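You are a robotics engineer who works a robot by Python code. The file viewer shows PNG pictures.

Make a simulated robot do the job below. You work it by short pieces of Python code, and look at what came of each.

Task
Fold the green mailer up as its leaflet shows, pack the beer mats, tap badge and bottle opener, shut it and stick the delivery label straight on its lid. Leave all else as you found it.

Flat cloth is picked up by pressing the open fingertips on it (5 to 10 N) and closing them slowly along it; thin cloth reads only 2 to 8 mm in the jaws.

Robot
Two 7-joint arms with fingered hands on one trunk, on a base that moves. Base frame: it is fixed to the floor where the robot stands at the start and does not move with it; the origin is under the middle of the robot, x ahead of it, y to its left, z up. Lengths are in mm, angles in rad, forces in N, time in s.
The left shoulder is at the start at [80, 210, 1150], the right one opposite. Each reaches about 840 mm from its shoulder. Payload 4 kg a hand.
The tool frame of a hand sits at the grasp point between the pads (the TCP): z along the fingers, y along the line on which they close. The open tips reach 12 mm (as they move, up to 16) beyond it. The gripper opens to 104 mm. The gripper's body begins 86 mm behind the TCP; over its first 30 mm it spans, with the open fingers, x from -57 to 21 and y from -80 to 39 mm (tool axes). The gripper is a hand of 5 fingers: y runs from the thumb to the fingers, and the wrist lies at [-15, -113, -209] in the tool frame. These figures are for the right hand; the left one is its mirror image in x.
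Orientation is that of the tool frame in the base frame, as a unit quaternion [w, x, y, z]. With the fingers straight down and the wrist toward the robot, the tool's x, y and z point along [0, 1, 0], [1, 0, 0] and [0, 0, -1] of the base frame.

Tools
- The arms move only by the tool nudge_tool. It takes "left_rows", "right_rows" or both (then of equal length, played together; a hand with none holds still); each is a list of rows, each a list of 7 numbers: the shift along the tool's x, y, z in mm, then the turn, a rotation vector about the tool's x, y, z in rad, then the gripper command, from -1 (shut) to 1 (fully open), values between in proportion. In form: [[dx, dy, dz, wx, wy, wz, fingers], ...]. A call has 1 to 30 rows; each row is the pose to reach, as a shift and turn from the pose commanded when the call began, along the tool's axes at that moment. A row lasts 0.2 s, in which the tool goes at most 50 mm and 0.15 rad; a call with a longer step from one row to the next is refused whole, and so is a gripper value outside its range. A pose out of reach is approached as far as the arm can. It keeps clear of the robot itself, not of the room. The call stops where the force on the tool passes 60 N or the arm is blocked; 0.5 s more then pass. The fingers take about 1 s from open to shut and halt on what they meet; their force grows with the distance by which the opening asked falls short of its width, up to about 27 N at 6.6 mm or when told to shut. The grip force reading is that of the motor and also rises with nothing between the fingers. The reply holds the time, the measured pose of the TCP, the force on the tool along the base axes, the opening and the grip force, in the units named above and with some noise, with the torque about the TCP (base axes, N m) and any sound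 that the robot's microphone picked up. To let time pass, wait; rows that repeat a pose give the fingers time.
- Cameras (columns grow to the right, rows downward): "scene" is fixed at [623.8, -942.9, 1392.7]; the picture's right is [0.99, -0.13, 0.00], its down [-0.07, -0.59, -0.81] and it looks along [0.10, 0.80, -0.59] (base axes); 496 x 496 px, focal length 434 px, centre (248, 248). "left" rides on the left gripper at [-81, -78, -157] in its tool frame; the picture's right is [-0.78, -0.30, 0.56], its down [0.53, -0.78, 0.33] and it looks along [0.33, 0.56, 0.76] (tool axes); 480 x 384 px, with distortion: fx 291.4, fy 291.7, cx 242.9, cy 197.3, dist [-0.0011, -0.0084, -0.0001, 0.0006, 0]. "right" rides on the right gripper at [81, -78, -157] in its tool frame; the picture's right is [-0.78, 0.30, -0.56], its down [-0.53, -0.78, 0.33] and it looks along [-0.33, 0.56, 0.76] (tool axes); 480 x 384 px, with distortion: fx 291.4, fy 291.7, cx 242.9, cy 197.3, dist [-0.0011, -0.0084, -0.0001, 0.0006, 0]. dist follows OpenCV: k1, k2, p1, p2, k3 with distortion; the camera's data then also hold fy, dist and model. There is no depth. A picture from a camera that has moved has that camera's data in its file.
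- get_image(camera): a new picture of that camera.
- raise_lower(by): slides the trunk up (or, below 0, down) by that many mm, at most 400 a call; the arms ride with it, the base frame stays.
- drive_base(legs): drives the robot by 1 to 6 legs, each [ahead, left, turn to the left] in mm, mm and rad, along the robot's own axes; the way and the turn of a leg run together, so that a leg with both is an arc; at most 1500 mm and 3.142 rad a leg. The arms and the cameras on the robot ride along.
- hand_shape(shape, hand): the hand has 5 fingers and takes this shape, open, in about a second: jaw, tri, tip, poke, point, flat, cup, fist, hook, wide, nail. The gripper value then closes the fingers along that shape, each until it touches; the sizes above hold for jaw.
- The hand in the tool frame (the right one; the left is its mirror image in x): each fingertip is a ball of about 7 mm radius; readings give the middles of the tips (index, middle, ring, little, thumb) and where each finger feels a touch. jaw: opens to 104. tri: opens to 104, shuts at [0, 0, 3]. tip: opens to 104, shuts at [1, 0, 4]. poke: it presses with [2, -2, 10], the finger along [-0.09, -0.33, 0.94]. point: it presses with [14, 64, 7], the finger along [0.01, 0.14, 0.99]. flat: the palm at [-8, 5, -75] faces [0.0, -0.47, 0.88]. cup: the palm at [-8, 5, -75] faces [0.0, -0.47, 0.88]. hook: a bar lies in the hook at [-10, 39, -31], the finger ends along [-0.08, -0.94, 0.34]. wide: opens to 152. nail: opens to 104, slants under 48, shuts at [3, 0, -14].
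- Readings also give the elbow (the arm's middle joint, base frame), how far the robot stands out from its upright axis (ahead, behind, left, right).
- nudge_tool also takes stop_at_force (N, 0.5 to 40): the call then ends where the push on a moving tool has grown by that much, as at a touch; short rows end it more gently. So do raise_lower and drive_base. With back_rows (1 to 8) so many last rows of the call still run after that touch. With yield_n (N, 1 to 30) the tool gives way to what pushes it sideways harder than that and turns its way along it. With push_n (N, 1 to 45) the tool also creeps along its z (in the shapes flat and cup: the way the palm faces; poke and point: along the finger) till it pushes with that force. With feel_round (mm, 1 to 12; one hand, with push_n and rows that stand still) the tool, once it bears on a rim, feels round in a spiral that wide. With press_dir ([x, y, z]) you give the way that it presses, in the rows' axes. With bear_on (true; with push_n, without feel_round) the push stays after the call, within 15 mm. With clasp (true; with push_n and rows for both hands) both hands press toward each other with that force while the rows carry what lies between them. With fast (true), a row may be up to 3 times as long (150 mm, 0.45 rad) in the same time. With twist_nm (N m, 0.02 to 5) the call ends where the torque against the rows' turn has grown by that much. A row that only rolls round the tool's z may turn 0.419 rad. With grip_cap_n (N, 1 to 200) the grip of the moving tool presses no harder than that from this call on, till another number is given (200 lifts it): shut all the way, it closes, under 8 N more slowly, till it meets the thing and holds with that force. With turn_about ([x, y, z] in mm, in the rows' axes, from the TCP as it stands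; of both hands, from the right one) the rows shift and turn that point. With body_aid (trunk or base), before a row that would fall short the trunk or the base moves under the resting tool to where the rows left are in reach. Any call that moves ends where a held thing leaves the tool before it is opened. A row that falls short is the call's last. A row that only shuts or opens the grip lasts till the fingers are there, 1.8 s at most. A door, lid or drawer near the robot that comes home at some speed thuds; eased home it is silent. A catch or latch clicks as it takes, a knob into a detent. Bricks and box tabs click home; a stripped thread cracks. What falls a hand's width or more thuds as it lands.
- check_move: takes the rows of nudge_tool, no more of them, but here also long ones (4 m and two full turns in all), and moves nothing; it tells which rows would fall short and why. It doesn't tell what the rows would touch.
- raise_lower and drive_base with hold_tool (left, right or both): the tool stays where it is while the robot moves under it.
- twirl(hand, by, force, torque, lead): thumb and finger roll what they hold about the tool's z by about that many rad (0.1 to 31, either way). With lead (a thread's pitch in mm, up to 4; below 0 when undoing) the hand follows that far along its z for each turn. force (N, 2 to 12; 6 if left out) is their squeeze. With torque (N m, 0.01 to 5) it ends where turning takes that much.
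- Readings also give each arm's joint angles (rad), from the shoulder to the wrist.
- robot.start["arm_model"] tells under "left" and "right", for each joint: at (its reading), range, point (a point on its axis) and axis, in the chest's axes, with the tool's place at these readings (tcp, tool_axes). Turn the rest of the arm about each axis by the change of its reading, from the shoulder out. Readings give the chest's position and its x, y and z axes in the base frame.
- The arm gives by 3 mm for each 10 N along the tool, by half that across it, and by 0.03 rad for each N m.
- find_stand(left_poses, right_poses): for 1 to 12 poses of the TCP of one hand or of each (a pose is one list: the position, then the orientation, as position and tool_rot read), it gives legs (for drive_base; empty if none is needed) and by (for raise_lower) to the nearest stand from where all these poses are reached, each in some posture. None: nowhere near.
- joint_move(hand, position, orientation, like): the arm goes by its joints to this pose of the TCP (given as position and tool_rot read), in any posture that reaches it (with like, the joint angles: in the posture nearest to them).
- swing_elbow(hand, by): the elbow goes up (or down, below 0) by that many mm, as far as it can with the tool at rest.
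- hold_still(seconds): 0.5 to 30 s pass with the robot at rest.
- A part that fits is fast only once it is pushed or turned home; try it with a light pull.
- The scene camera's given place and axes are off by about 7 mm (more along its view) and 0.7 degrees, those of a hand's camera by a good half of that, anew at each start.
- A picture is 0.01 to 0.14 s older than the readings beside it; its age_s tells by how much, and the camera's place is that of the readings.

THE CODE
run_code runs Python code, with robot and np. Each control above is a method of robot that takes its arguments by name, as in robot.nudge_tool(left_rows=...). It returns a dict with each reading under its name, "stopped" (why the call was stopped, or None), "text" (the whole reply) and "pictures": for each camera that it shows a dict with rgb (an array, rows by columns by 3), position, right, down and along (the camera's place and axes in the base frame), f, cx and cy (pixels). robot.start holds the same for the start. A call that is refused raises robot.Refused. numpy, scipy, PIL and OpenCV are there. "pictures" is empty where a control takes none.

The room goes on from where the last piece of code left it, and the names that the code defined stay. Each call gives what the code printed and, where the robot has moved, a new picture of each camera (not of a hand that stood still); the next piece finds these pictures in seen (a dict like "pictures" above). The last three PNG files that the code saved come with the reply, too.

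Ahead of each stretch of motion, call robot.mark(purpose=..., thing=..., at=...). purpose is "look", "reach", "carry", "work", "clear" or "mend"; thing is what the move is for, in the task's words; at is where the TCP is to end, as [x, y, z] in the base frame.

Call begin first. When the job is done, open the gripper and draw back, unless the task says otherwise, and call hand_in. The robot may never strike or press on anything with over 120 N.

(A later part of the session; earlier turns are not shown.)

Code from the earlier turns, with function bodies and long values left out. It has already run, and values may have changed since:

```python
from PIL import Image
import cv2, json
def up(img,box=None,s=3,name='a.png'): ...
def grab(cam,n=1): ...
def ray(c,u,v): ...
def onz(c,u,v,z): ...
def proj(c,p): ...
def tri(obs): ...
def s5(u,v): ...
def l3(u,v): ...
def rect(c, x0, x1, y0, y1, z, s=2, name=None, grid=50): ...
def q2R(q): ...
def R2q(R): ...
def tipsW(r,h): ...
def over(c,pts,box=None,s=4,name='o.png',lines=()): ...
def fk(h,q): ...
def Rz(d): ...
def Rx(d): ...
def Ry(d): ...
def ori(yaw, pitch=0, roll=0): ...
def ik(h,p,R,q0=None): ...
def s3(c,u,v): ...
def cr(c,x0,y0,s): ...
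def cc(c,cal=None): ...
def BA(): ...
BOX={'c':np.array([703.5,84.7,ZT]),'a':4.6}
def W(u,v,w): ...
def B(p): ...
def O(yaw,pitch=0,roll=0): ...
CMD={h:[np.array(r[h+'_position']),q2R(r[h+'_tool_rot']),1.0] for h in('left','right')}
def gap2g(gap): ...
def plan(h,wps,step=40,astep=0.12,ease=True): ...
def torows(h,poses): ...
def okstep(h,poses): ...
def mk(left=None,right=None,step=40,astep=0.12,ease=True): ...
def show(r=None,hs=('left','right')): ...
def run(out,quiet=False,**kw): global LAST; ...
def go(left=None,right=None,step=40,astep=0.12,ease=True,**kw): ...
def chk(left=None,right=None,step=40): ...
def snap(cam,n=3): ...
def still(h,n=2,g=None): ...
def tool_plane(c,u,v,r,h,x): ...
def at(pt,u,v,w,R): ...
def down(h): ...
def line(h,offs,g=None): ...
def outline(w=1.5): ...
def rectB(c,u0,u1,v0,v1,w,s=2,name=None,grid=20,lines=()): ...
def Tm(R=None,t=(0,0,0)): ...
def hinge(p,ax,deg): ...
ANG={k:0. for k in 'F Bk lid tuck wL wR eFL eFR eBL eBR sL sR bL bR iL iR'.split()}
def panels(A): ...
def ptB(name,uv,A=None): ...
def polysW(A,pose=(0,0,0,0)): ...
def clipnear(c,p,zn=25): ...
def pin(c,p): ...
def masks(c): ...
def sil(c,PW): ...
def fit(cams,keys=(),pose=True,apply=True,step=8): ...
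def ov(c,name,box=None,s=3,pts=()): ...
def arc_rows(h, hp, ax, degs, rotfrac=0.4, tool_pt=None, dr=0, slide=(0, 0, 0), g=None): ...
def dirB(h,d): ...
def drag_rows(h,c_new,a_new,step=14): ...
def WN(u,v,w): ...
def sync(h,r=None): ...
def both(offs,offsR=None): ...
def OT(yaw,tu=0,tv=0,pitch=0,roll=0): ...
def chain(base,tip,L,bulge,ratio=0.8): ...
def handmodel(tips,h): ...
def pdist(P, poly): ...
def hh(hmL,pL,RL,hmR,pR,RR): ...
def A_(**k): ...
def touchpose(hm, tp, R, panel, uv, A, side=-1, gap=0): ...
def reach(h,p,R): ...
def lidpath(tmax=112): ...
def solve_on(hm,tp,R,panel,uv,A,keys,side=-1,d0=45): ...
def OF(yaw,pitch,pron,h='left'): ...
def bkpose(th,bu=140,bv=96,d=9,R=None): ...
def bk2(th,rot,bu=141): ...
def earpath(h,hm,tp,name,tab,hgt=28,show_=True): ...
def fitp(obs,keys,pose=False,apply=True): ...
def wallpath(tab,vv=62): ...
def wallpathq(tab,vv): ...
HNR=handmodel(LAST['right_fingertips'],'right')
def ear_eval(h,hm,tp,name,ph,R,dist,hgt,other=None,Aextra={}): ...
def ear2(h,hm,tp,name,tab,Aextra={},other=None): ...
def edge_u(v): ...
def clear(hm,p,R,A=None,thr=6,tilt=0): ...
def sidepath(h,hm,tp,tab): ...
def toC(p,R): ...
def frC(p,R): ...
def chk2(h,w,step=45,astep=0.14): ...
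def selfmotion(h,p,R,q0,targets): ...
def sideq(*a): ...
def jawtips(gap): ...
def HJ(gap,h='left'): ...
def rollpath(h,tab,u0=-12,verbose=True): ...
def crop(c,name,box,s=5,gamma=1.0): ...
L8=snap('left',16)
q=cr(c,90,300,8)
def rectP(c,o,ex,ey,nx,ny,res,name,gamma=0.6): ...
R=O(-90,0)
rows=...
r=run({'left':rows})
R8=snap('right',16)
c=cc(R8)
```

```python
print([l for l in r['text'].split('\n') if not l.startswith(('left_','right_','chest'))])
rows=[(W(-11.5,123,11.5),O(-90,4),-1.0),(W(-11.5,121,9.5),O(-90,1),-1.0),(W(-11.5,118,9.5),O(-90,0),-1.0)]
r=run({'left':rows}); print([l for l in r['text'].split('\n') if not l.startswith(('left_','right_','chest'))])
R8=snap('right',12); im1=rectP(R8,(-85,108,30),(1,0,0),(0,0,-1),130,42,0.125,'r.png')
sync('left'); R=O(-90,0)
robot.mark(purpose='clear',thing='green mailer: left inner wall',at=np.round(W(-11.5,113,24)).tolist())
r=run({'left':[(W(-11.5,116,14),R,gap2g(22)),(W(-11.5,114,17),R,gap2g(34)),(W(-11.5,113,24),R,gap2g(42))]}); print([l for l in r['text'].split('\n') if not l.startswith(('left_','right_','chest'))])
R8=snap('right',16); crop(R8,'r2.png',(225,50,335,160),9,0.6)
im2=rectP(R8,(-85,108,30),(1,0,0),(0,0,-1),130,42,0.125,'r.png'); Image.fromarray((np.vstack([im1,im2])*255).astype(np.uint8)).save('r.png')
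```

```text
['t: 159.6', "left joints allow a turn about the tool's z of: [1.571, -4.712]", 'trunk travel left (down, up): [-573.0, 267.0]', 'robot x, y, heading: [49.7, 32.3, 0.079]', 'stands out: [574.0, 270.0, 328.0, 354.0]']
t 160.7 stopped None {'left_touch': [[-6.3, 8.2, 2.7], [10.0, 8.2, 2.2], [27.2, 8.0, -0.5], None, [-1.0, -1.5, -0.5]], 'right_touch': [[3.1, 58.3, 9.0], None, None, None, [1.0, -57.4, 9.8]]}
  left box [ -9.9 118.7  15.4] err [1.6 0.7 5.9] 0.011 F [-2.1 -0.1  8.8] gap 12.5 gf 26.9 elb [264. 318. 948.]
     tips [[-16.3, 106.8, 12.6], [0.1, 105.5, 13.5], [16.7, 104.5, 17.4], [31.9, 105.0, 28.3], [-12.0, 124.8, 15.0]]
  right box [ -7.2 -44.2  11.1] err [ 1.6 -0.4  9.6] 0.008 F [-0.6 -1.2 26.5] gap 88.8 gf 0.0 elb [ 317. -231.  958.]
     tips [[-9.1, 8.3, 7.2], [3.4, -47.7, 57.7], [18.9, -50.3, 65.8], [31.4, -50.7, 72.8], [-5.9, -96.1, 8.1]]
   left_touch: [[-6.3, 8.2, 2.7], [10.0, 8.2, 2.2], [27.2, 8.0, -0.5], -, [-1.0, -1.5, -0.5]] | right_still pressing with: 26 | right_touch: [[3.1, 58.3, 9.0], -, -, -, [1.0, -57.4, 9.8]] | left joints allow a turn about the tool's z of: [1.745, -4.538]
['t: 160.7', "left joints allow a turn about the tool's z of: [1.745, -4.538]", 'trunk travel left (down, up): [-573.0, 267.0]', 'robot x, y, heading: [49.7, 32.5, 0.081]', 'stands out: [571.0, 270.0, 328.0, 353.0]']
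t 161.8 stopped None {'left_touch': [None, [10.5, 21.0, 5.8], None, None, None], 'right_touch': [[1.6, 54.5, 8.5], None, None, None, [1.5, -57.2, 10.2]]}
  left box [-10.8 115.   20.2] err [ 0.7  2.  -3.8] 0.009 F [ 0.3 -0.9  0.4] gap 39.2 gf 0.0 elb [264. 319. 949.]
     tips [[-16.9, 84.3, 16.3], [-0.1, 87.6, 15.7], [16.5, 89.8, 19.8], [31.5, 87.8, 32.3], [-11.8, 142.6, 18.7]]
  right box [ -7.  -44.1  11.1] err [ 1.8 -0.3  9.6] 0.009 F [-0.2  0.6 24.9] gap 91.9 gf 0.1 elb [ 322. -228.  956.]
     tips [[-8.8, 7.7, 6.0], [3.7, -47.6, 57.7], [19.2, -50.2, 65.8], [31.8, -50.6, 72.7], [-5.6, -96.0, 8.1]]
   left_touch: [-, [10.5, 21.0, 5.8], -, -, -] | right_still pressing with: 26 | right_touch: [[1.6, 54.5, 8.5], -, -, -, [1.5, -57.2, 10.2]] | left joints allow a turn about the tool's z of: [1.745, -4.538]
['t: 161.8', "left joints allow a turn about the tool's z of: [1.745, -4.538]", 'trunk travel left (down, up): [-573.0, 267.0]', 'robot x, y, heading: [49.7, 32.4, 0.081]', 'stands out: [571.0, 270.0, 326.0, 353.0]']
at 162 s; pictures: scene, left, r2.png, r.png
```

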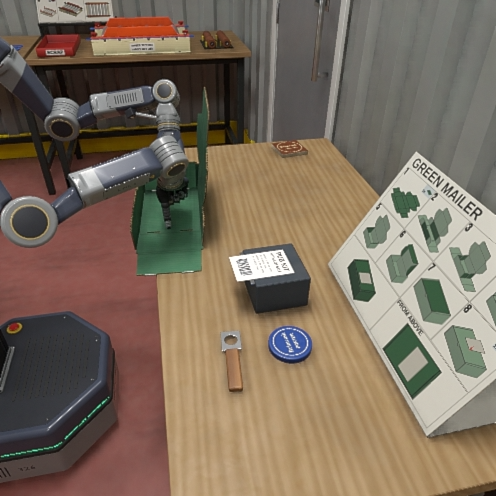

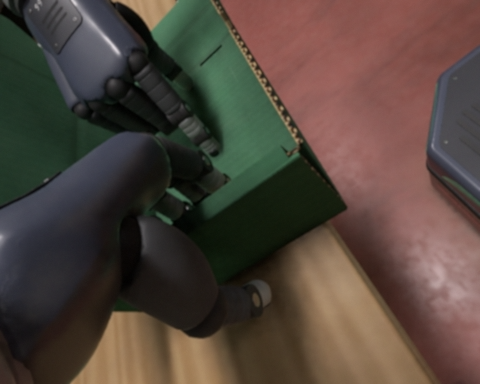

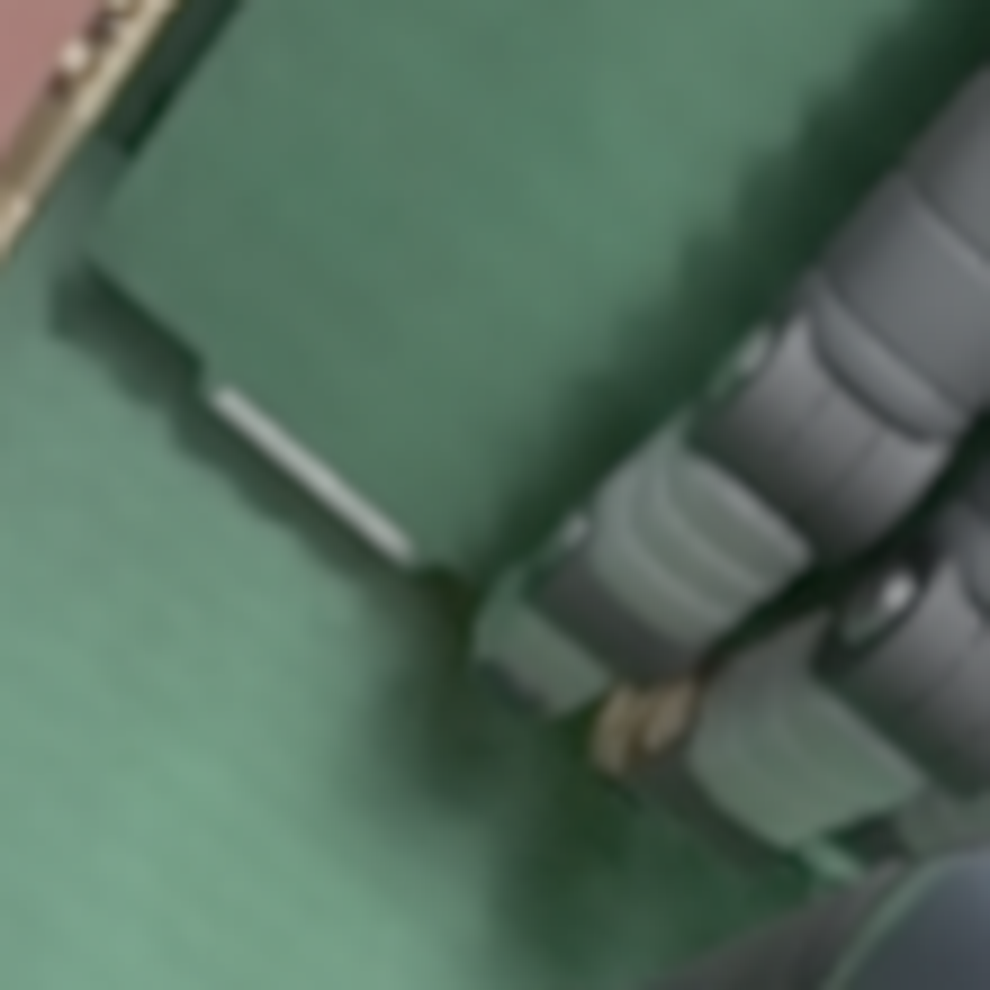

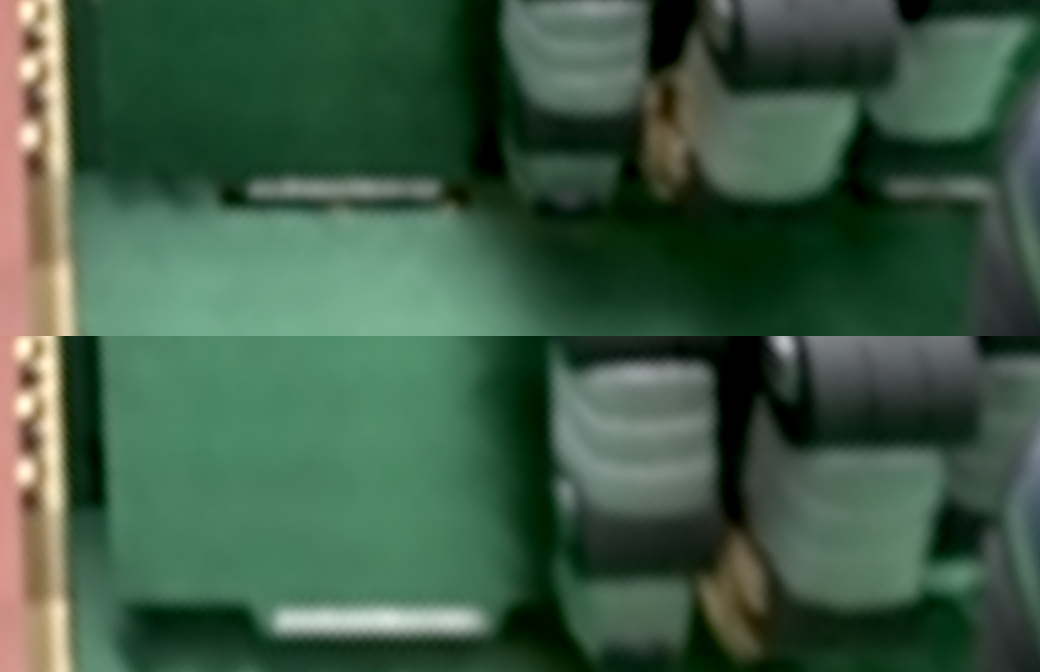

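```python
def snd(r): return [l for l in r['text'].split('\n') if not l.startswith(('left','right','chest','t:','trunk','robot x','stands'))]
sync('left'); R=O(-90,0); U=2
robot.mark(purpose='work',thing='green mailer: left inner wall tabs',at=np.round(W(U,122,12)).tolist())
rows=[(W(-4,114.5,19),O(-90,0),gap2g(36)),(W(U,114,17),R,gap2g(28)),(W(U,115,16.5),R,gap2g(14)),(W(U,117,16.5),R,-1.0),(W(U,120,16.5),O(-90,3),-1.0),(W(U,123,17),O(-90,6),-1.0),(W(U,125.5,17.5),O(-90,8),-1.0),(W(U,126,17.5),O(-90,8),-1.0)]
r=run({'left':rows}); print(snd(r))
R8=snap('right',12); im1=rectP(R8,(-85,108,30),(1,0,0),(0,0,-1),130,42,0.125,'r.png')
if r['left_finger_gap']<13.3:
    rows=[(W(U,126,14),O(-90,5),-1.0),(W(U,125,10),O(-90,2),-1.0),(W(U,124,6),O(-90,-2),-1.0),(W(U,123,2.5),O(-90,-5),-1.0),(W(U,123,2.5),O(-90,-5),-1.0)]
    r=run({'left':rows}); print(snd(r))
    R8=snap('right',12); im2=rectP(R8,(-85,108,30),(1,0,0),(0,0,-1),130,42,0.125,'r.png'); Image.fromarray((np.vstack([im1,im2])*255).astype(np.uint8)).save('r.png')
```

```text
t 164.1 stopped None {'left_touch': [[-4.2, 11.0, 2.8], [11.0, 10.8, 0.6], [26.3, 12.2, -1.7], [43.5, 12.5, -13.0], [-1.1, 3.5, 0.6]], 'right_touch': [[2.5, 56.8, 9.0], None, None, None, [0.8, -58.3, 10.4]]}
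  left box [  1.5 122.7  18.2] err [-0.5 -3.3  0.7] 0.006 F [-1.5 -4.3 -0.5] gap 14.9 gf 26.7 elb [276. 322. 955.]
     tips [[-1.6, 107.2, 16.7], [12.3, 105.8, 18.3], [28.6, 105.0, 21.2], [44.4, 106.2, 32.2], [0.6, 124.9, 18.5]]
  right box [ -7.2 -44.3  11.2] err [ 1.6 -0.5  9.7] 0.009 F [-0.3  1.5 26.1] gap 90.5 gf 0.1 elb [ 322. -228.  956.]
     tips [[-9.0, 7.5, 6.1], [3.5, -47.8, 57.8], [19.0, -50.4, 65.9], [31.6, -50.8, 72.8], [-5.8, -96.2, 8.2]]
   left_touch: [[-4.2, 11.0, 2.8], [11.0, 10.8, 0.6], [26.3, 12.2, -1.7], [43.5, 12.5, -13.0], [-1.1, 3.5, 0.6]] | right_still pressing with: 26 | right_touch: [[2.5, 56.8, 9.0], -, -, -, [0.8, -58.3, 10.4]] | left joints allow a turn about the tool's z of: [1.571, -4.712]
[]
at 164 s; pictures: scene, left, r.png
```

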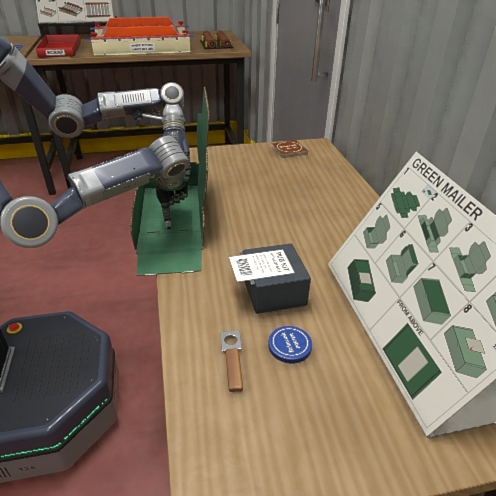

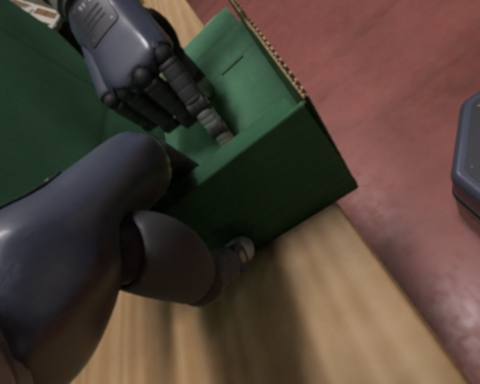

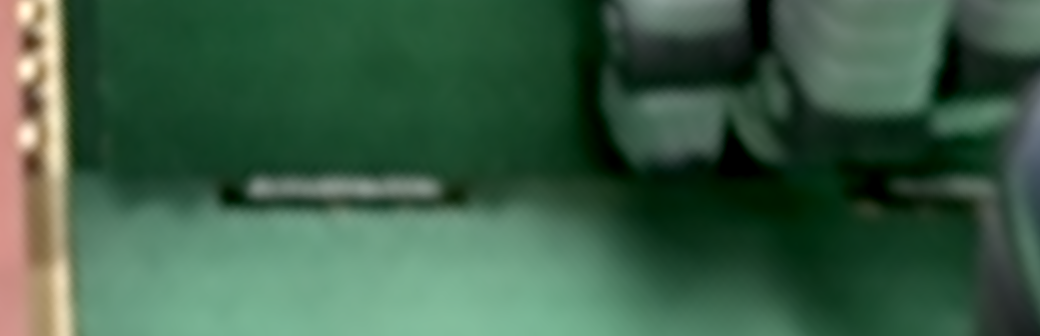

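```python
rows=[(W(U,126,14),O(-90,5),-1.0),(W(U,126,10),O(-90,2),-1.0),(W(U,125.5,6),O(-90,-2),-1.0),(W(U,125,2.5),O(-90,-5),-1.0),(W(U,125,2.5),O(-90,-5),-1.0)]
r=run({'left':rows}); print(snd(r),r['left_torque'])
R8=snap('right',12); im2=rectP(R8,(-85,108,30),(1,0,0),(0,0,-1),130,42,0.125,'r.png'); Image.fromarray((np.vstack([im1,im2])*255).astype(np.uint8)).save('r.png')
```

```text
resync left [-1.5 -4.5 14.2]
t 165.6 stopped None {'left_touch': [[-4.1, 9.6, 4.3], [10.6, 9.8, 1.5], [26.7, 10.0, -0.5], None, [-1.1, 1.4, 0.4]], 'right_touch': [[2.3, 55.3, 9.2], None, None, None, [2.3, -58.1, 10.5]]}
  left box [  0.5 120.5  16.7] err [-0.7 -0.5  7.3] 0.0 F [-4.6 -1.4 24.3] gap 13.6 gf 26.9 elb [282. 318. 958.]
     tips [[-3.9, 106.6, 12.6], [11.5, 105.6, 13.8], [26.6, 105.6, 15.4], [42.5, 104.9, 28.2], [-1.6, 124.2, 16.5]]
  right box [ -7.5 -44.3  11.2] err [ 1.3 -0.5  9.7] 0.01 F [ 2.7  1.6 25.8] gap 92.7 gf 0.1 elb [ 320. -227.  957.]
     tips [[-9.1, 7.5, 6.2], [2.9, -47.9, 57.8], [18.3, -50.5, 66.0], [30.9, -51.0, 73.1], [-6.2, -96.2, 8.1]]
   left_touch: [[-4.1, 9.6, 4.3], [10.6, 9.8, 1.5], [26.7, 10.0, -0.5], -, [-1.1, 1.4, 0.4]] | right_still pressing with: 26 | right_touch: [[2.3, 55.3, 9.2], -, -, -, [2.3, -58.1, 10.5]] | left joints allow a turn about the tool's z of: [1.571, -4.363]
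[] [-0.23, 0.02, -0.12]
at 166 s; pictures: scene, left, r.png
```

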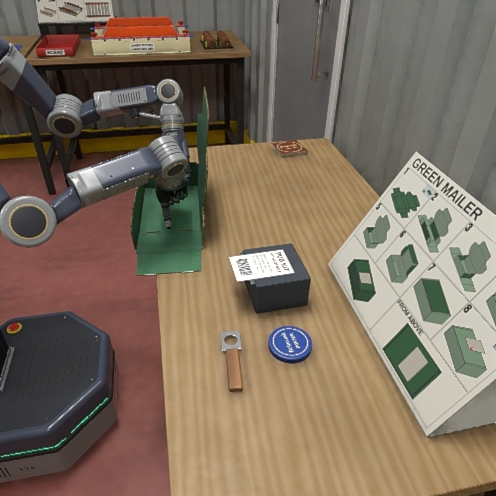

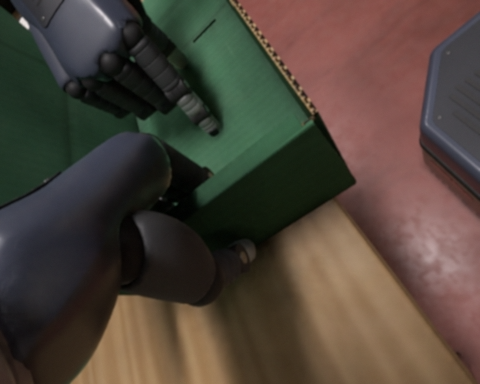

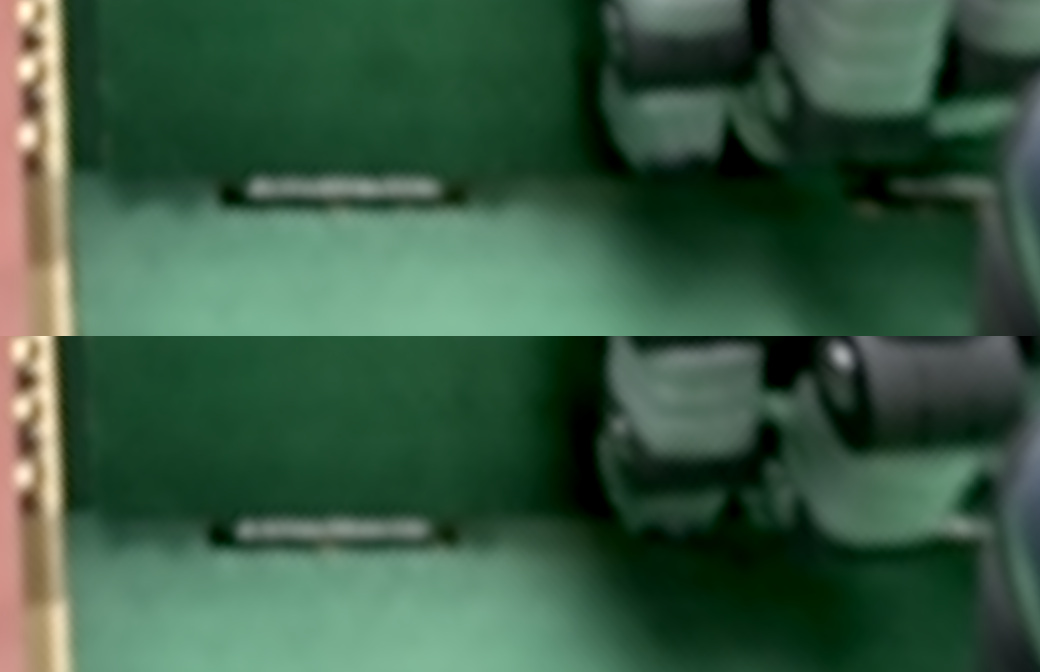

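```python
PK=np.array([2,-2,10.]); Rp=O(45,19)
pP=at(PK,-54,112.5,77,Rp)
print(np.round(Rp@[-0.09,-0.33,0.94],2))
sync('right'); p0,R0_,g0=CMD['right']; print(np.round(B(p0),1),g0)
w=[(W(-8,-44,45),O(88,0),g0),(W(-14,-30,100),O(75,5),g0),(at(PK,-45,55,125,O(55,15)),O(55,15),g0)]
print(chk2('right',w+[(pP+[0,0,20],Rp,g0),(pP,Rp,g0)]))
wUp=w
for p,R,g in w: print(clear(HNR,p,R,thr=15))
print(np.round(B(w[-1][0])))
```

```text
[ 0.06 -0.07 -1.  ]
[ -7.9 -44.5   3.5] 0.7307692307692308
(9, 'every row is in reach')
{}
{}
{}
[-44.  53. 135.]
at 166 s; pictures: scene
```

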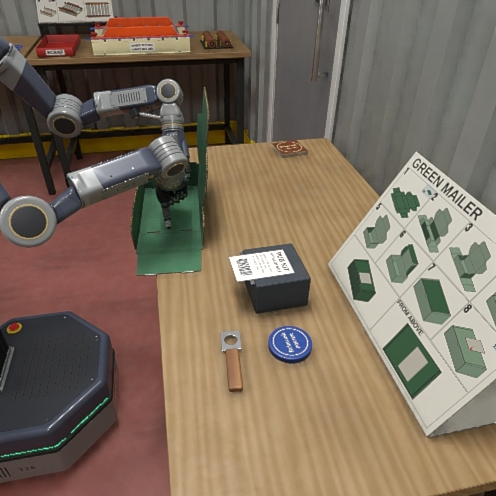

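```python
wUp[-1]=(at(PK,-55,45,120,O(55,15)),O(55,15),g0)
robot.mark(purpose='reach',thing='green mailer: top of the left wall',at=np.round(pP).tolist())
pl,Rl,gl=CMD['left']
r=go(left=[(pl+[0,0,7],O(-90,-2),-1.0)],right=wUp,step=30); print(snd(r))
assert not r['stopped']
r=robot.hand_shape(shape='poke',hand='right'); LAST=r; CMD['right'][2]=1.0; sync('right'); show(); print(r['right_fingertips'])
r=go(right=[(at(PK,-55,95,105,O(47,18)),O(47,18),1.0),(at(PK,-54,112.5,88,Rp),Rp,1.0)],step=25)
Sb,Rb,Lb=snap('scene'),snap('right',8),snap('left',8)
ANG.update(sL=90,bL=85,iL=95,Bk=82.6)
ov(Rb,'r.png',s=2,pts=[W(-54,112.5,77)]); ov(Lb,'l.png',box=(150,20,400,250),s=4,pts=[W(-54,112.5,77)])
```

```text
resync right [-0.1 -0.9 -9.8]
t 168.2 stopped None {'left_touch': [[-4.7, 11.3, 3.7], [10.2, 9.7, 3.1], [27.0, 9.9, 0.1], None, [-2.2, 0.7, -0.1]]}
  left box [  0.9 120.7  17.2] err [-0.3 -0.3  0.8] 0.014 F [-3.6 -2.1 14.3] gap 12.9 gf 26.4 elb [277. 318. 959.]
     tips [[-2.8, 106.4, 12.4], [11.7, 105.6, 14.6], [27.0, 105.6, 15.9], [43.1, 105.3, 28.3], [-1.2, 124.4, 17.0]]
  right box [-53.8  42.4 120.4] err [0. 0. 0.] 0.0 F [ 0.1 -0.8  0.6] gap 94.7 gf 0.0 elb [ 250. -200.  915.]
     tips [[-26.0, 81.5, 128.3], [-54.8, 23.8, 164.5], [-45.2, 10.7, 171.7], [-36.5, 1.4, 178.4], [-82.4, 1.9, 102.7]]
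   left_touch: [[-4.7, 11.3, 3.7], [10.2, 9.7, 3.1], [27.0, 9.9, 0.1], -, [-2.2, 0.7, -0.1]] | left joints allow a turn about the tool's z of: [1.571, -1.92] | right joints allow a turn about the tool's z of: [1.745, -3.316]
[]
t 169.8 stopped None {'left_touch': [[-3.7, 10.8, 3.7], [10.5, 10.5, 2.7], [27.7, 10.5, -0.6], None, [-2.1, 1.2, -0.2]]}
  left box [  0.9 120.7  17.2] err [-0.3 -0.3  0.8] 0.014 F [-3.6 -2.5 15.1] gap 12.9 gf 27.3 elb [277. 318. 959.]
     tips [[-2.8, 106.4, 12.4], [11.7, 105.6, 14.6], [27.0, 105.6, 15.9], [43.1, 105.3, 28.3], [-1.2, 124.4, 17.0]]
  right box [-53.8  42.2 120.3] err [0. 0. 0.] 0.0 F [-0.2 -0.2 -0.6] gap 0.0 gf 0.0 elb [ 250. -200.  915.]
     tips [[-52.1, 47.5, 117.4], [-54.6, 25.1, 159.7], [-44.3, 12.0, 166.5], [-35.3, 1.5, 172.0], [-67.7, 40.8, 158.3]]
   left_touch: [[-3.7, 10.8, 3.7], [10.5, 10.5, 2.7], [27.7, 10.5, -0.6], -, [-2.1, 1.2, -0.2]]
[[1.6, 4.4, 4.2], [-8.6, -3.8, -41.9], [-24.5, -6.7, -49.9], [-37.8, -8.5, -56.3], [11.1, 0.9, -38.9]]
t 171.9 stopped None {'left_touch': [[-3.7, 10.4, 4.7], [11.3, 9.9, 3.2], [26.5, 9.6, -0.1], None, [-2.1, 0.9, -0.1]]}
  left box [  1.  120.8  17.2] err [-0.2 -0.2  0.8] 0.013 F [-4.3 -2.3 14.2] gap 12.9 gf 27.1 elb [277. 318. 959.]
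     tips [[-2.9, 106.6, 12.8], [11.9, 105.7, 14.6], [27.1, 105.7, 15.9], [43.1, 105.4, 28.4], [-1.1, 124.5, 17.0]]
  right box [-51.9 108.5 101.1] err [ 1.7 -1.6  3. ] 0.012 F [ 0.2 -1.1  0. ] gap 0.0 gf 0.1 elb [ 258. -180.  919.]
     tips [[-52.7, 110.6, 97.5], [-58.0, 90.2, 144.7], [-51.2, 73.1, 150.7], [-44.5, 62.9, 157.9], [-67.6, 101.6, 138.7]]
   left_touch: [[-3.7, 10.4, 4.7], [11.3, 9.9, 3.2], [26.5, 9.6, -0.1], -, [-2.1, 0.9, -0.1]] | right joints allow a turn about the tool's z of: [3.142, -3.491]
at 172 s; pictures: scene, right, r.png, l.png
```

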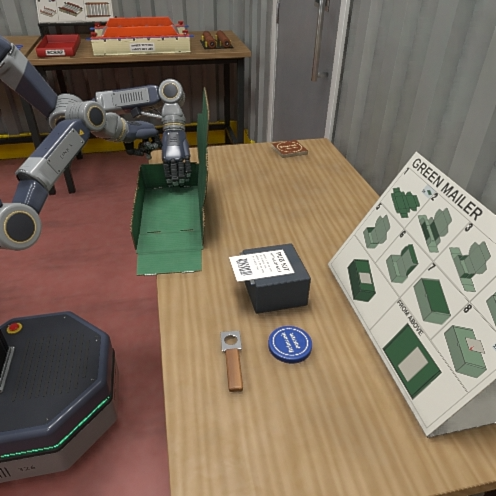

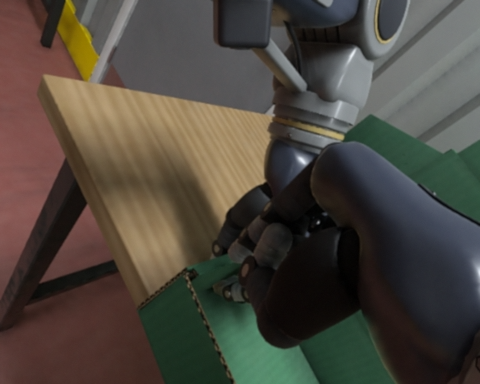

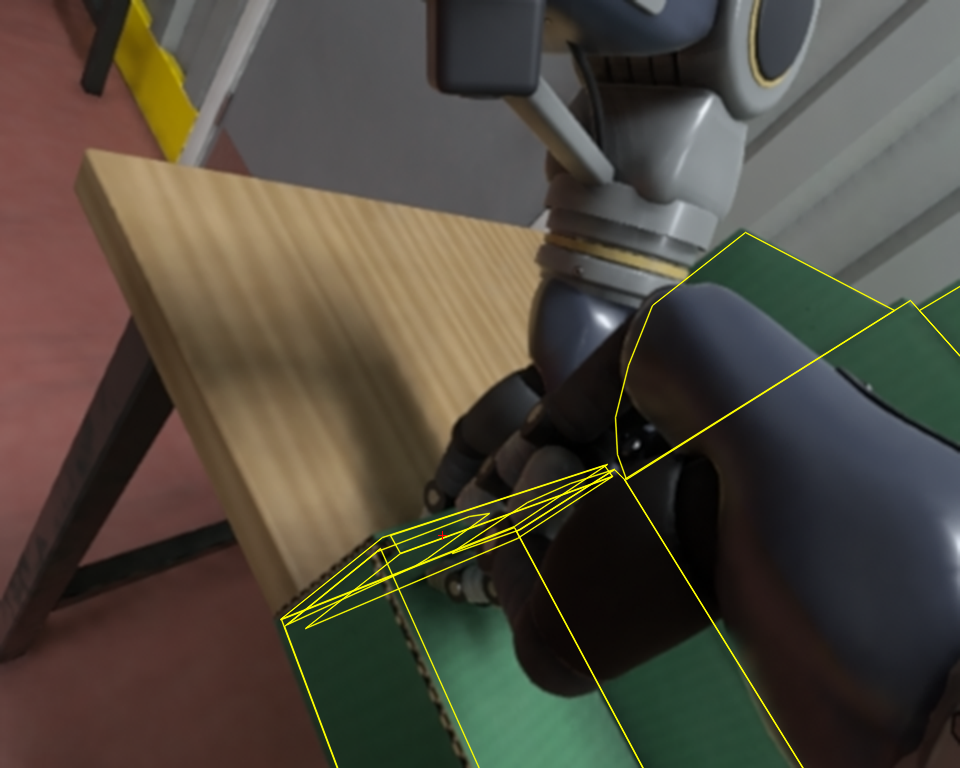

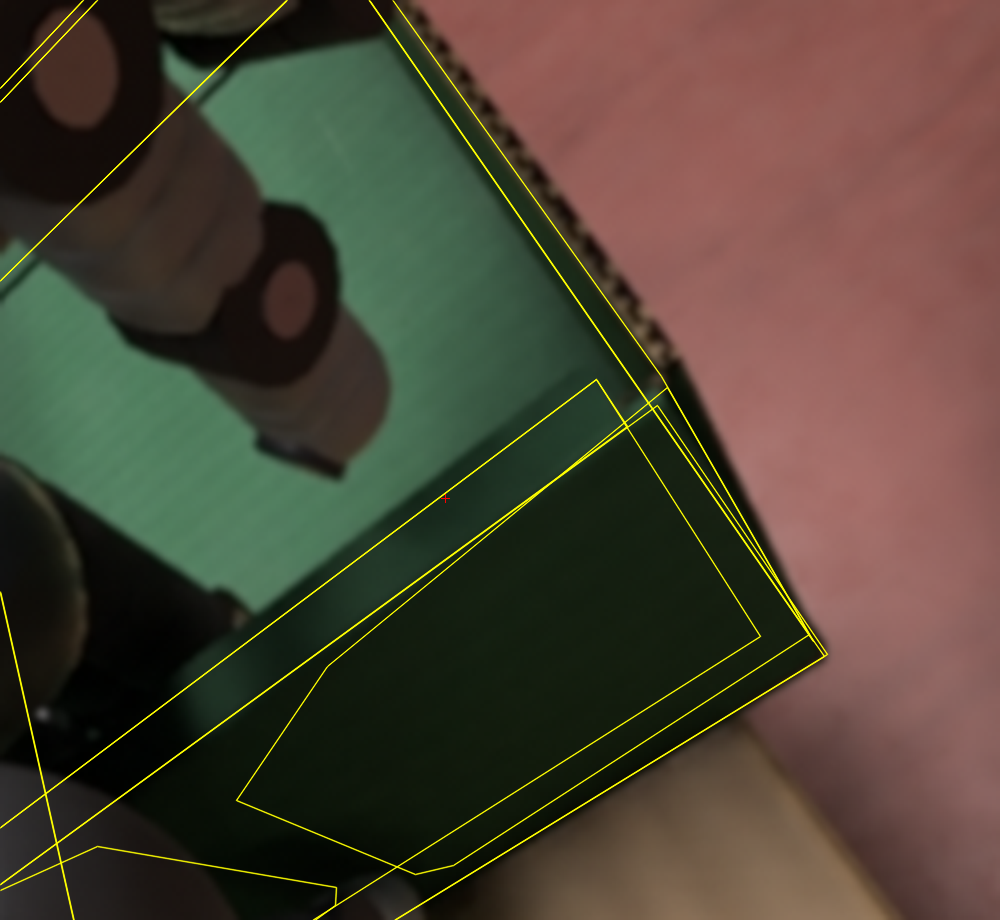

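```python
sync('right'); TP=np.array([1.6,4.4,4.2])
robot.mark(purpose='work',thing='green mailer: left inner wall tabs',at=np.round(at(TP,-54,113,83,Rp)).tolist())
r=run({'right':[(at(TP,-54,113,w_,Rp),Rp,1.0) for w_ in (93,89,86,83,80,77)]},stop_at_force=4)
print(snd(r))
r=run({'right':still('right',6)},push_n=28,bear_on=True); print(snd(r))
Sb,Rb,Lb=snap('scene',8),snap('right',8),snap('left',8)
crop(Rb,'r.png',(130,220,290,340),6,0.6); crop(Lb,'l.png',(200,80,370,220),6,0.6); crop(Sb,'s.png',(125,150,215,210),10,0.6)
```

```text
resync right [-0.1  1.2  8.6]
t 173.7 stopped stopped in row 6 (right hand): the force on the tool changed by as much as was asked; the commanded pose now lies on the row's line, as far along as the tool got {'left_touch': [[-4.2, 10.1, 3.6], [10.9, 10.2, 3.5], [27.1, 9.6, 0.0], None, [-0.7, 1.3, 0.5]], 'right_touch': [[0.9, 0.7, 10.2], None, None, None, None]}
  left box [  3.1 121.   17.9] err [1.9 0.  1.5] 0.013 F [-0.9  0.1  2.4] gap 12.3 gf 27.6 elb [277. 318. 959.]
     tips [[-0.9, 107.4, 14.5], [13.9, 106.3, 14.0], [29.2, 105.9, 16.6], [45.3, 105.6, 29.1], [1.0, 124.7, 17.7]]
  right box [-56.9 109.2  88.1] err [ 0.  -0.2  0.6] 0.0 F [ 0.7 -0.8  2. ] gap 0.0 gf 0.0 elb [ 243. -180.  910.]
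     tips [[-56.7, 111.6, 86.5], [-63.8, 90.6, 131.4], [-57.3, 73.4, 137.4], [-50.7, 63.1, 144.6], [-73.1, 102.3, 125.4]]
   left_touch: [[-4.2, 10.1, 3.6], [10.9, 10.2, 3.5], [27.1, 9.6, 0.0], -, [-0.7, 1.3, 0.5]] | right_touch: [[0.9, 0.7, 10.2], -, -, -, -] | right joints allow a turn about the tool's z of: [3.142, -3.491] | stopped in row 6 (right hand): the force on the tool changed by as much as was asked; the commanded pose now lies on the row's line, as far along as the tool got
["stopped in row 6 (right hand): the force on the tool changed by as much as was asked; the commanded pose now lies on the row's line, as far along as the tool got"]
Traceback (most recent call last):
  File "code103", line 5, in <module>
    r=run({'right':still('right',6)},push_n=28,bear_on=True); print(snd(r))
  File "code8", line 55, in run
    r=robot.nudge_tool(**{h+'_rows':torows(h,o[i:i+m]) for h,o in out.items()},**kw); LAST=r
                                             ~^^^^^^^
KeyError: slice(0, 1, None)
at 174 s; pictures: scene, right
```

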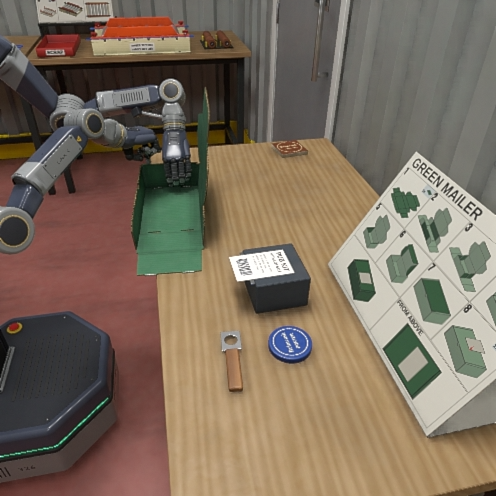

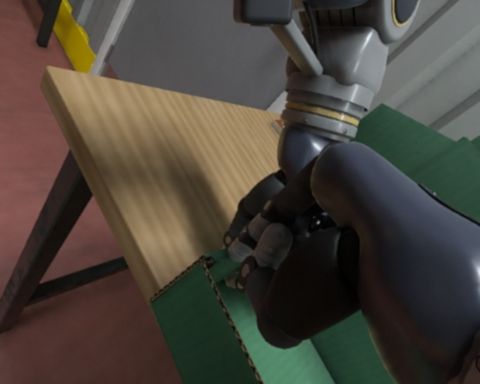

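```python
print(np.round(B(np.array(LAST['right_position'])+q2R(LAST['right_tool_rot'])@np.array(LAST['right_touch'][0])),1))
p,R,g=CMD['right']; p=p+dirB('right',(0,1,0))*0 + (W(0,1.2,0)-W(0,0,0))
r=run({'right':[(p,R,g)]*8},push_n=28,bear_on=True); print(snd(r))
print(np.round(B(np.array(LAST['right_position'])+q2R(LAST['right_tool_rot'])@np.array(LAST['right_touch'][0])),1))
Sb,Rb,Lb=snap('scene',8),snap('right',8),snap('left',8)
crop(Rb,'r.png',(130,220,290,340),6,0.6); crop(Lb,'l.png',(200,80,370,220),6,0.6); crop(Sb,'s.png',(125,150,215,210),10,0.6)
```

```text
[-54.6 112.6  78.7]
Traceback (most recent call last):
  File "code104", line 2, in <module>
    p,R,g=CMD['right']; p=p+dirB('right',(0,1,0))*0 + (W(0,1.2,0)-W(0,0,0))
                          ~^~~~~~~~~~~~~~~~~~~~~~~~
ValueError: operands could not be broadcast together with shapes (3,) (0,)
at 174 s; pictures: none, as the robot has not moved
```

```python
def dW(u,v,w): return W(u,v,w)-W(0,0,0)
def touchB(h,i=0,r=None):
    r=r or LAST; t=r[h+'_touch'][i] if h+'_touch' in r else None
    return None if t is None else np.round(B(np.array(r[h+'_position'])+q2R(r[h+'_tool_rot'])@np.array(t)),1)
p,R,g=CMD['right']; p=p+dW(0,1.0,0)
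r=run({'right':[(p,R,g)]*8},push_n=28,bear_on=True); print(snd(r),touchB('right'))
Sb,Rb,Lb=snap('scene',8),snap('right',8),snap('left',8)
crop(Rb,'r.png',(130,220,290,340),6,0.6); crop(Lb,'l.png',(200,80,370,220),6,0.6); crop(Sb,'s.png',(125,150,215,210),10,0.6)
```

```text
resync right [ 1.  -0.1 -3.7]
t 175.5 stopped None {'left_touch': [[-5.9, 10.0, 3.5], [9.9, 10.3, 2.5], [27.8, 9.9, 0.0], [42.0, 9.8, -12.0], [-2.0, 1.0, 0.3]], 'right_touch': [[0.3, 1.7, 9.2], None, None, None, None]}
  left box [  3.4 121.   18.5] err [2.2 0.  2.1] 0.013 F [4.2 0.2 1.3] gap 11.8 gf 27.0 elb [284. 320. 962.]
     tips [[-3.4, 107.3, 14.1], [14.3, 106.3, 14.5], [29.5, 106.0, 17.2], [45.6, 105.6, 29.7], [1.3, 124.7, 18.3]]
  right box [-55.9 110.3  83.8] err [-1.6 -1.3  7.8] 0.0 F [-4.1 -2.3 26.9] gap 0.0 gf 0.1 elb [ 234. -183.  910.]
     tips [[-57.6, 111.1, 81.7], [-63.5, 90.8, 126.6], [-57.0, 73.5, 132.3], [-50.6, 63.1, 139.4], [-72.8, 102.6, 120.7]]
   left_mean force: [3.27, 0.81, 1.31] | left_touch: [[-5.9, 10.0, 3.5], [9.9, 10.3, 2.5], [27.8, 9.9, 0.0], [42.0, 9.8, -12.0], [-2.0, 1.0, 0.3]] | right_mean force: [-3.16, -2.1, 23.65] | right_still pressing with: 28 | right_touch: [[0.3, 1.7, 9.2], -, -, -, -] | right joints allow a turn about the tool's z of: [2.967, -3.491]
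[] [-52.6 113.9  75.8]
at 176 s; pictures: scene, r.png, l.png, s.png
```

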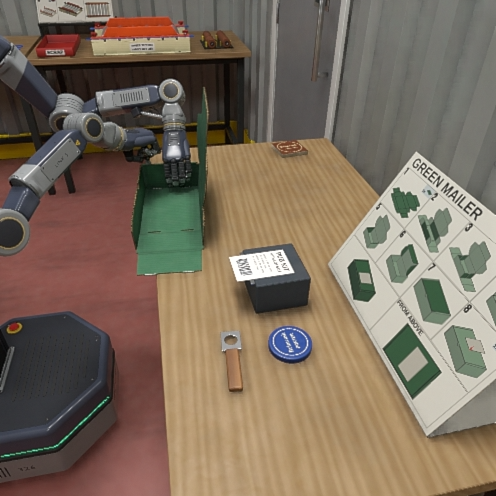

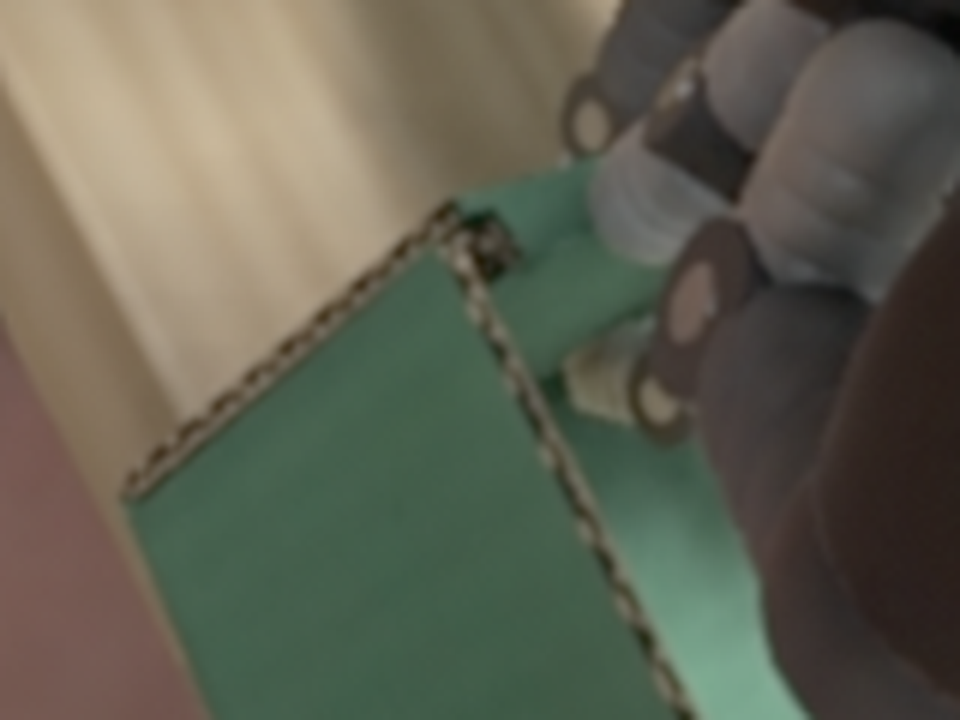

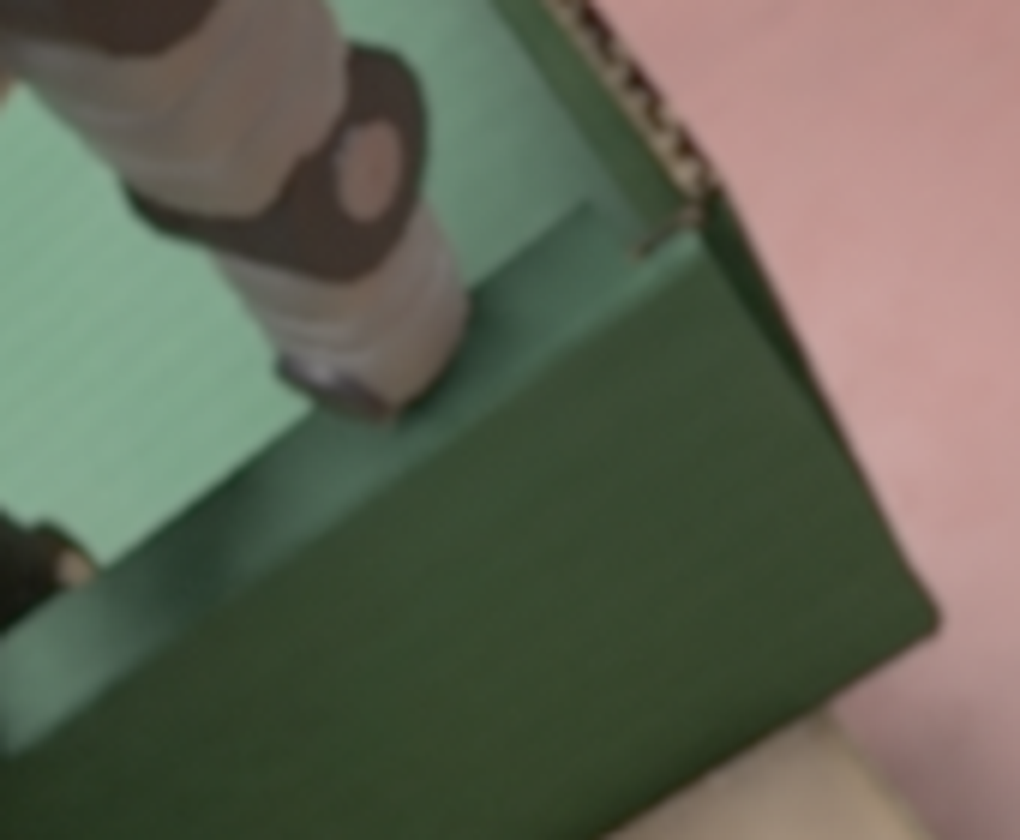

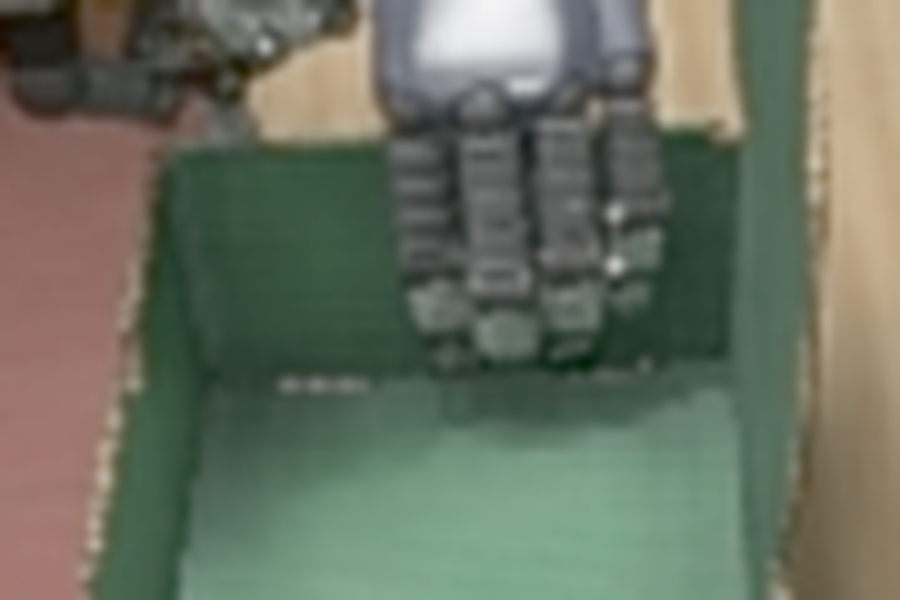

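```python
sync('left')
r=run(still('left',5),grip_cap_n=6); print(snd(r),touchB('right'),touchB('left'),touchB('left',4))
Sb,Rb,Lb=snap('scene',8),snap('right',8),snap('left',8)
crop(Rb,'r.png',(130,220,290,340),6,0.6); crop(Lb,'l.png',(200,80,370,220),6,0.6); crop(Sb,'s.png',(125,150,215,210),10,0.6)
```

```text
t 176.8 stopped None {'left_touch': [[-6.2, 10.0, 3.8], None, [27.3, 9.1, 0.4], None, [-2.2, -1.5, 0.0]], 'right_touch': [[-0.6, 2.8, 9.1], None, None, None, None], 'heard': 'click, click'}
  left box [  1.8 121.   18.6] err [-1.   0.   0.5] 0.0 F [ 3.9 -1.7  0.6] gap 13.1 gf 6.5 elb [284. 320. 962.]
     tips [[-5.2, 106.4, 14.4], [12.1, 103.9, 15.0], [27.9, 106.0, 17.3], [44.0, 106.3, 29.6], [0.1, 126.6, 17.7]]
  right box [-56.4 109.7  84.6] err [-2.1 -1.9  8.6] 0.002 F [-5.  -2.2 28.9] gap 0.0 gf 0.0 elb [ 234. -182.  911.]
     tips [[-56.8, 112.1, 81.8], [-64.0, 90.1, 127.4], [-57.6, 72.8, 133.1], [-51.1, 62.4, 140.2], [-73.3, 101.9, 121.5]]
   left_mean force: [3.69, -0.69, 0.77] | left_touch: [[-6.2, 10.0, 3.8], -, [27.3, 9.1, 0.4], -, [-2.2, -1.5, 0.0]] | right_mean force: [-3.79, -2.1, 27.08] | right_still pressing with: 28 | right_touch: [[-0.6, 2.8, 9.1], -, -, -, -] | left joints allow a turn about the tool's z of: [1.571, -1.396] | heard: click, click
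['heard: click, click'] [-51.8 113.4  77.1] [ -4.5 111.3  14.4] [ -0.4 122.6  18.7]
at 177 s; pictures: scene, r.png, l.png, s.png
```

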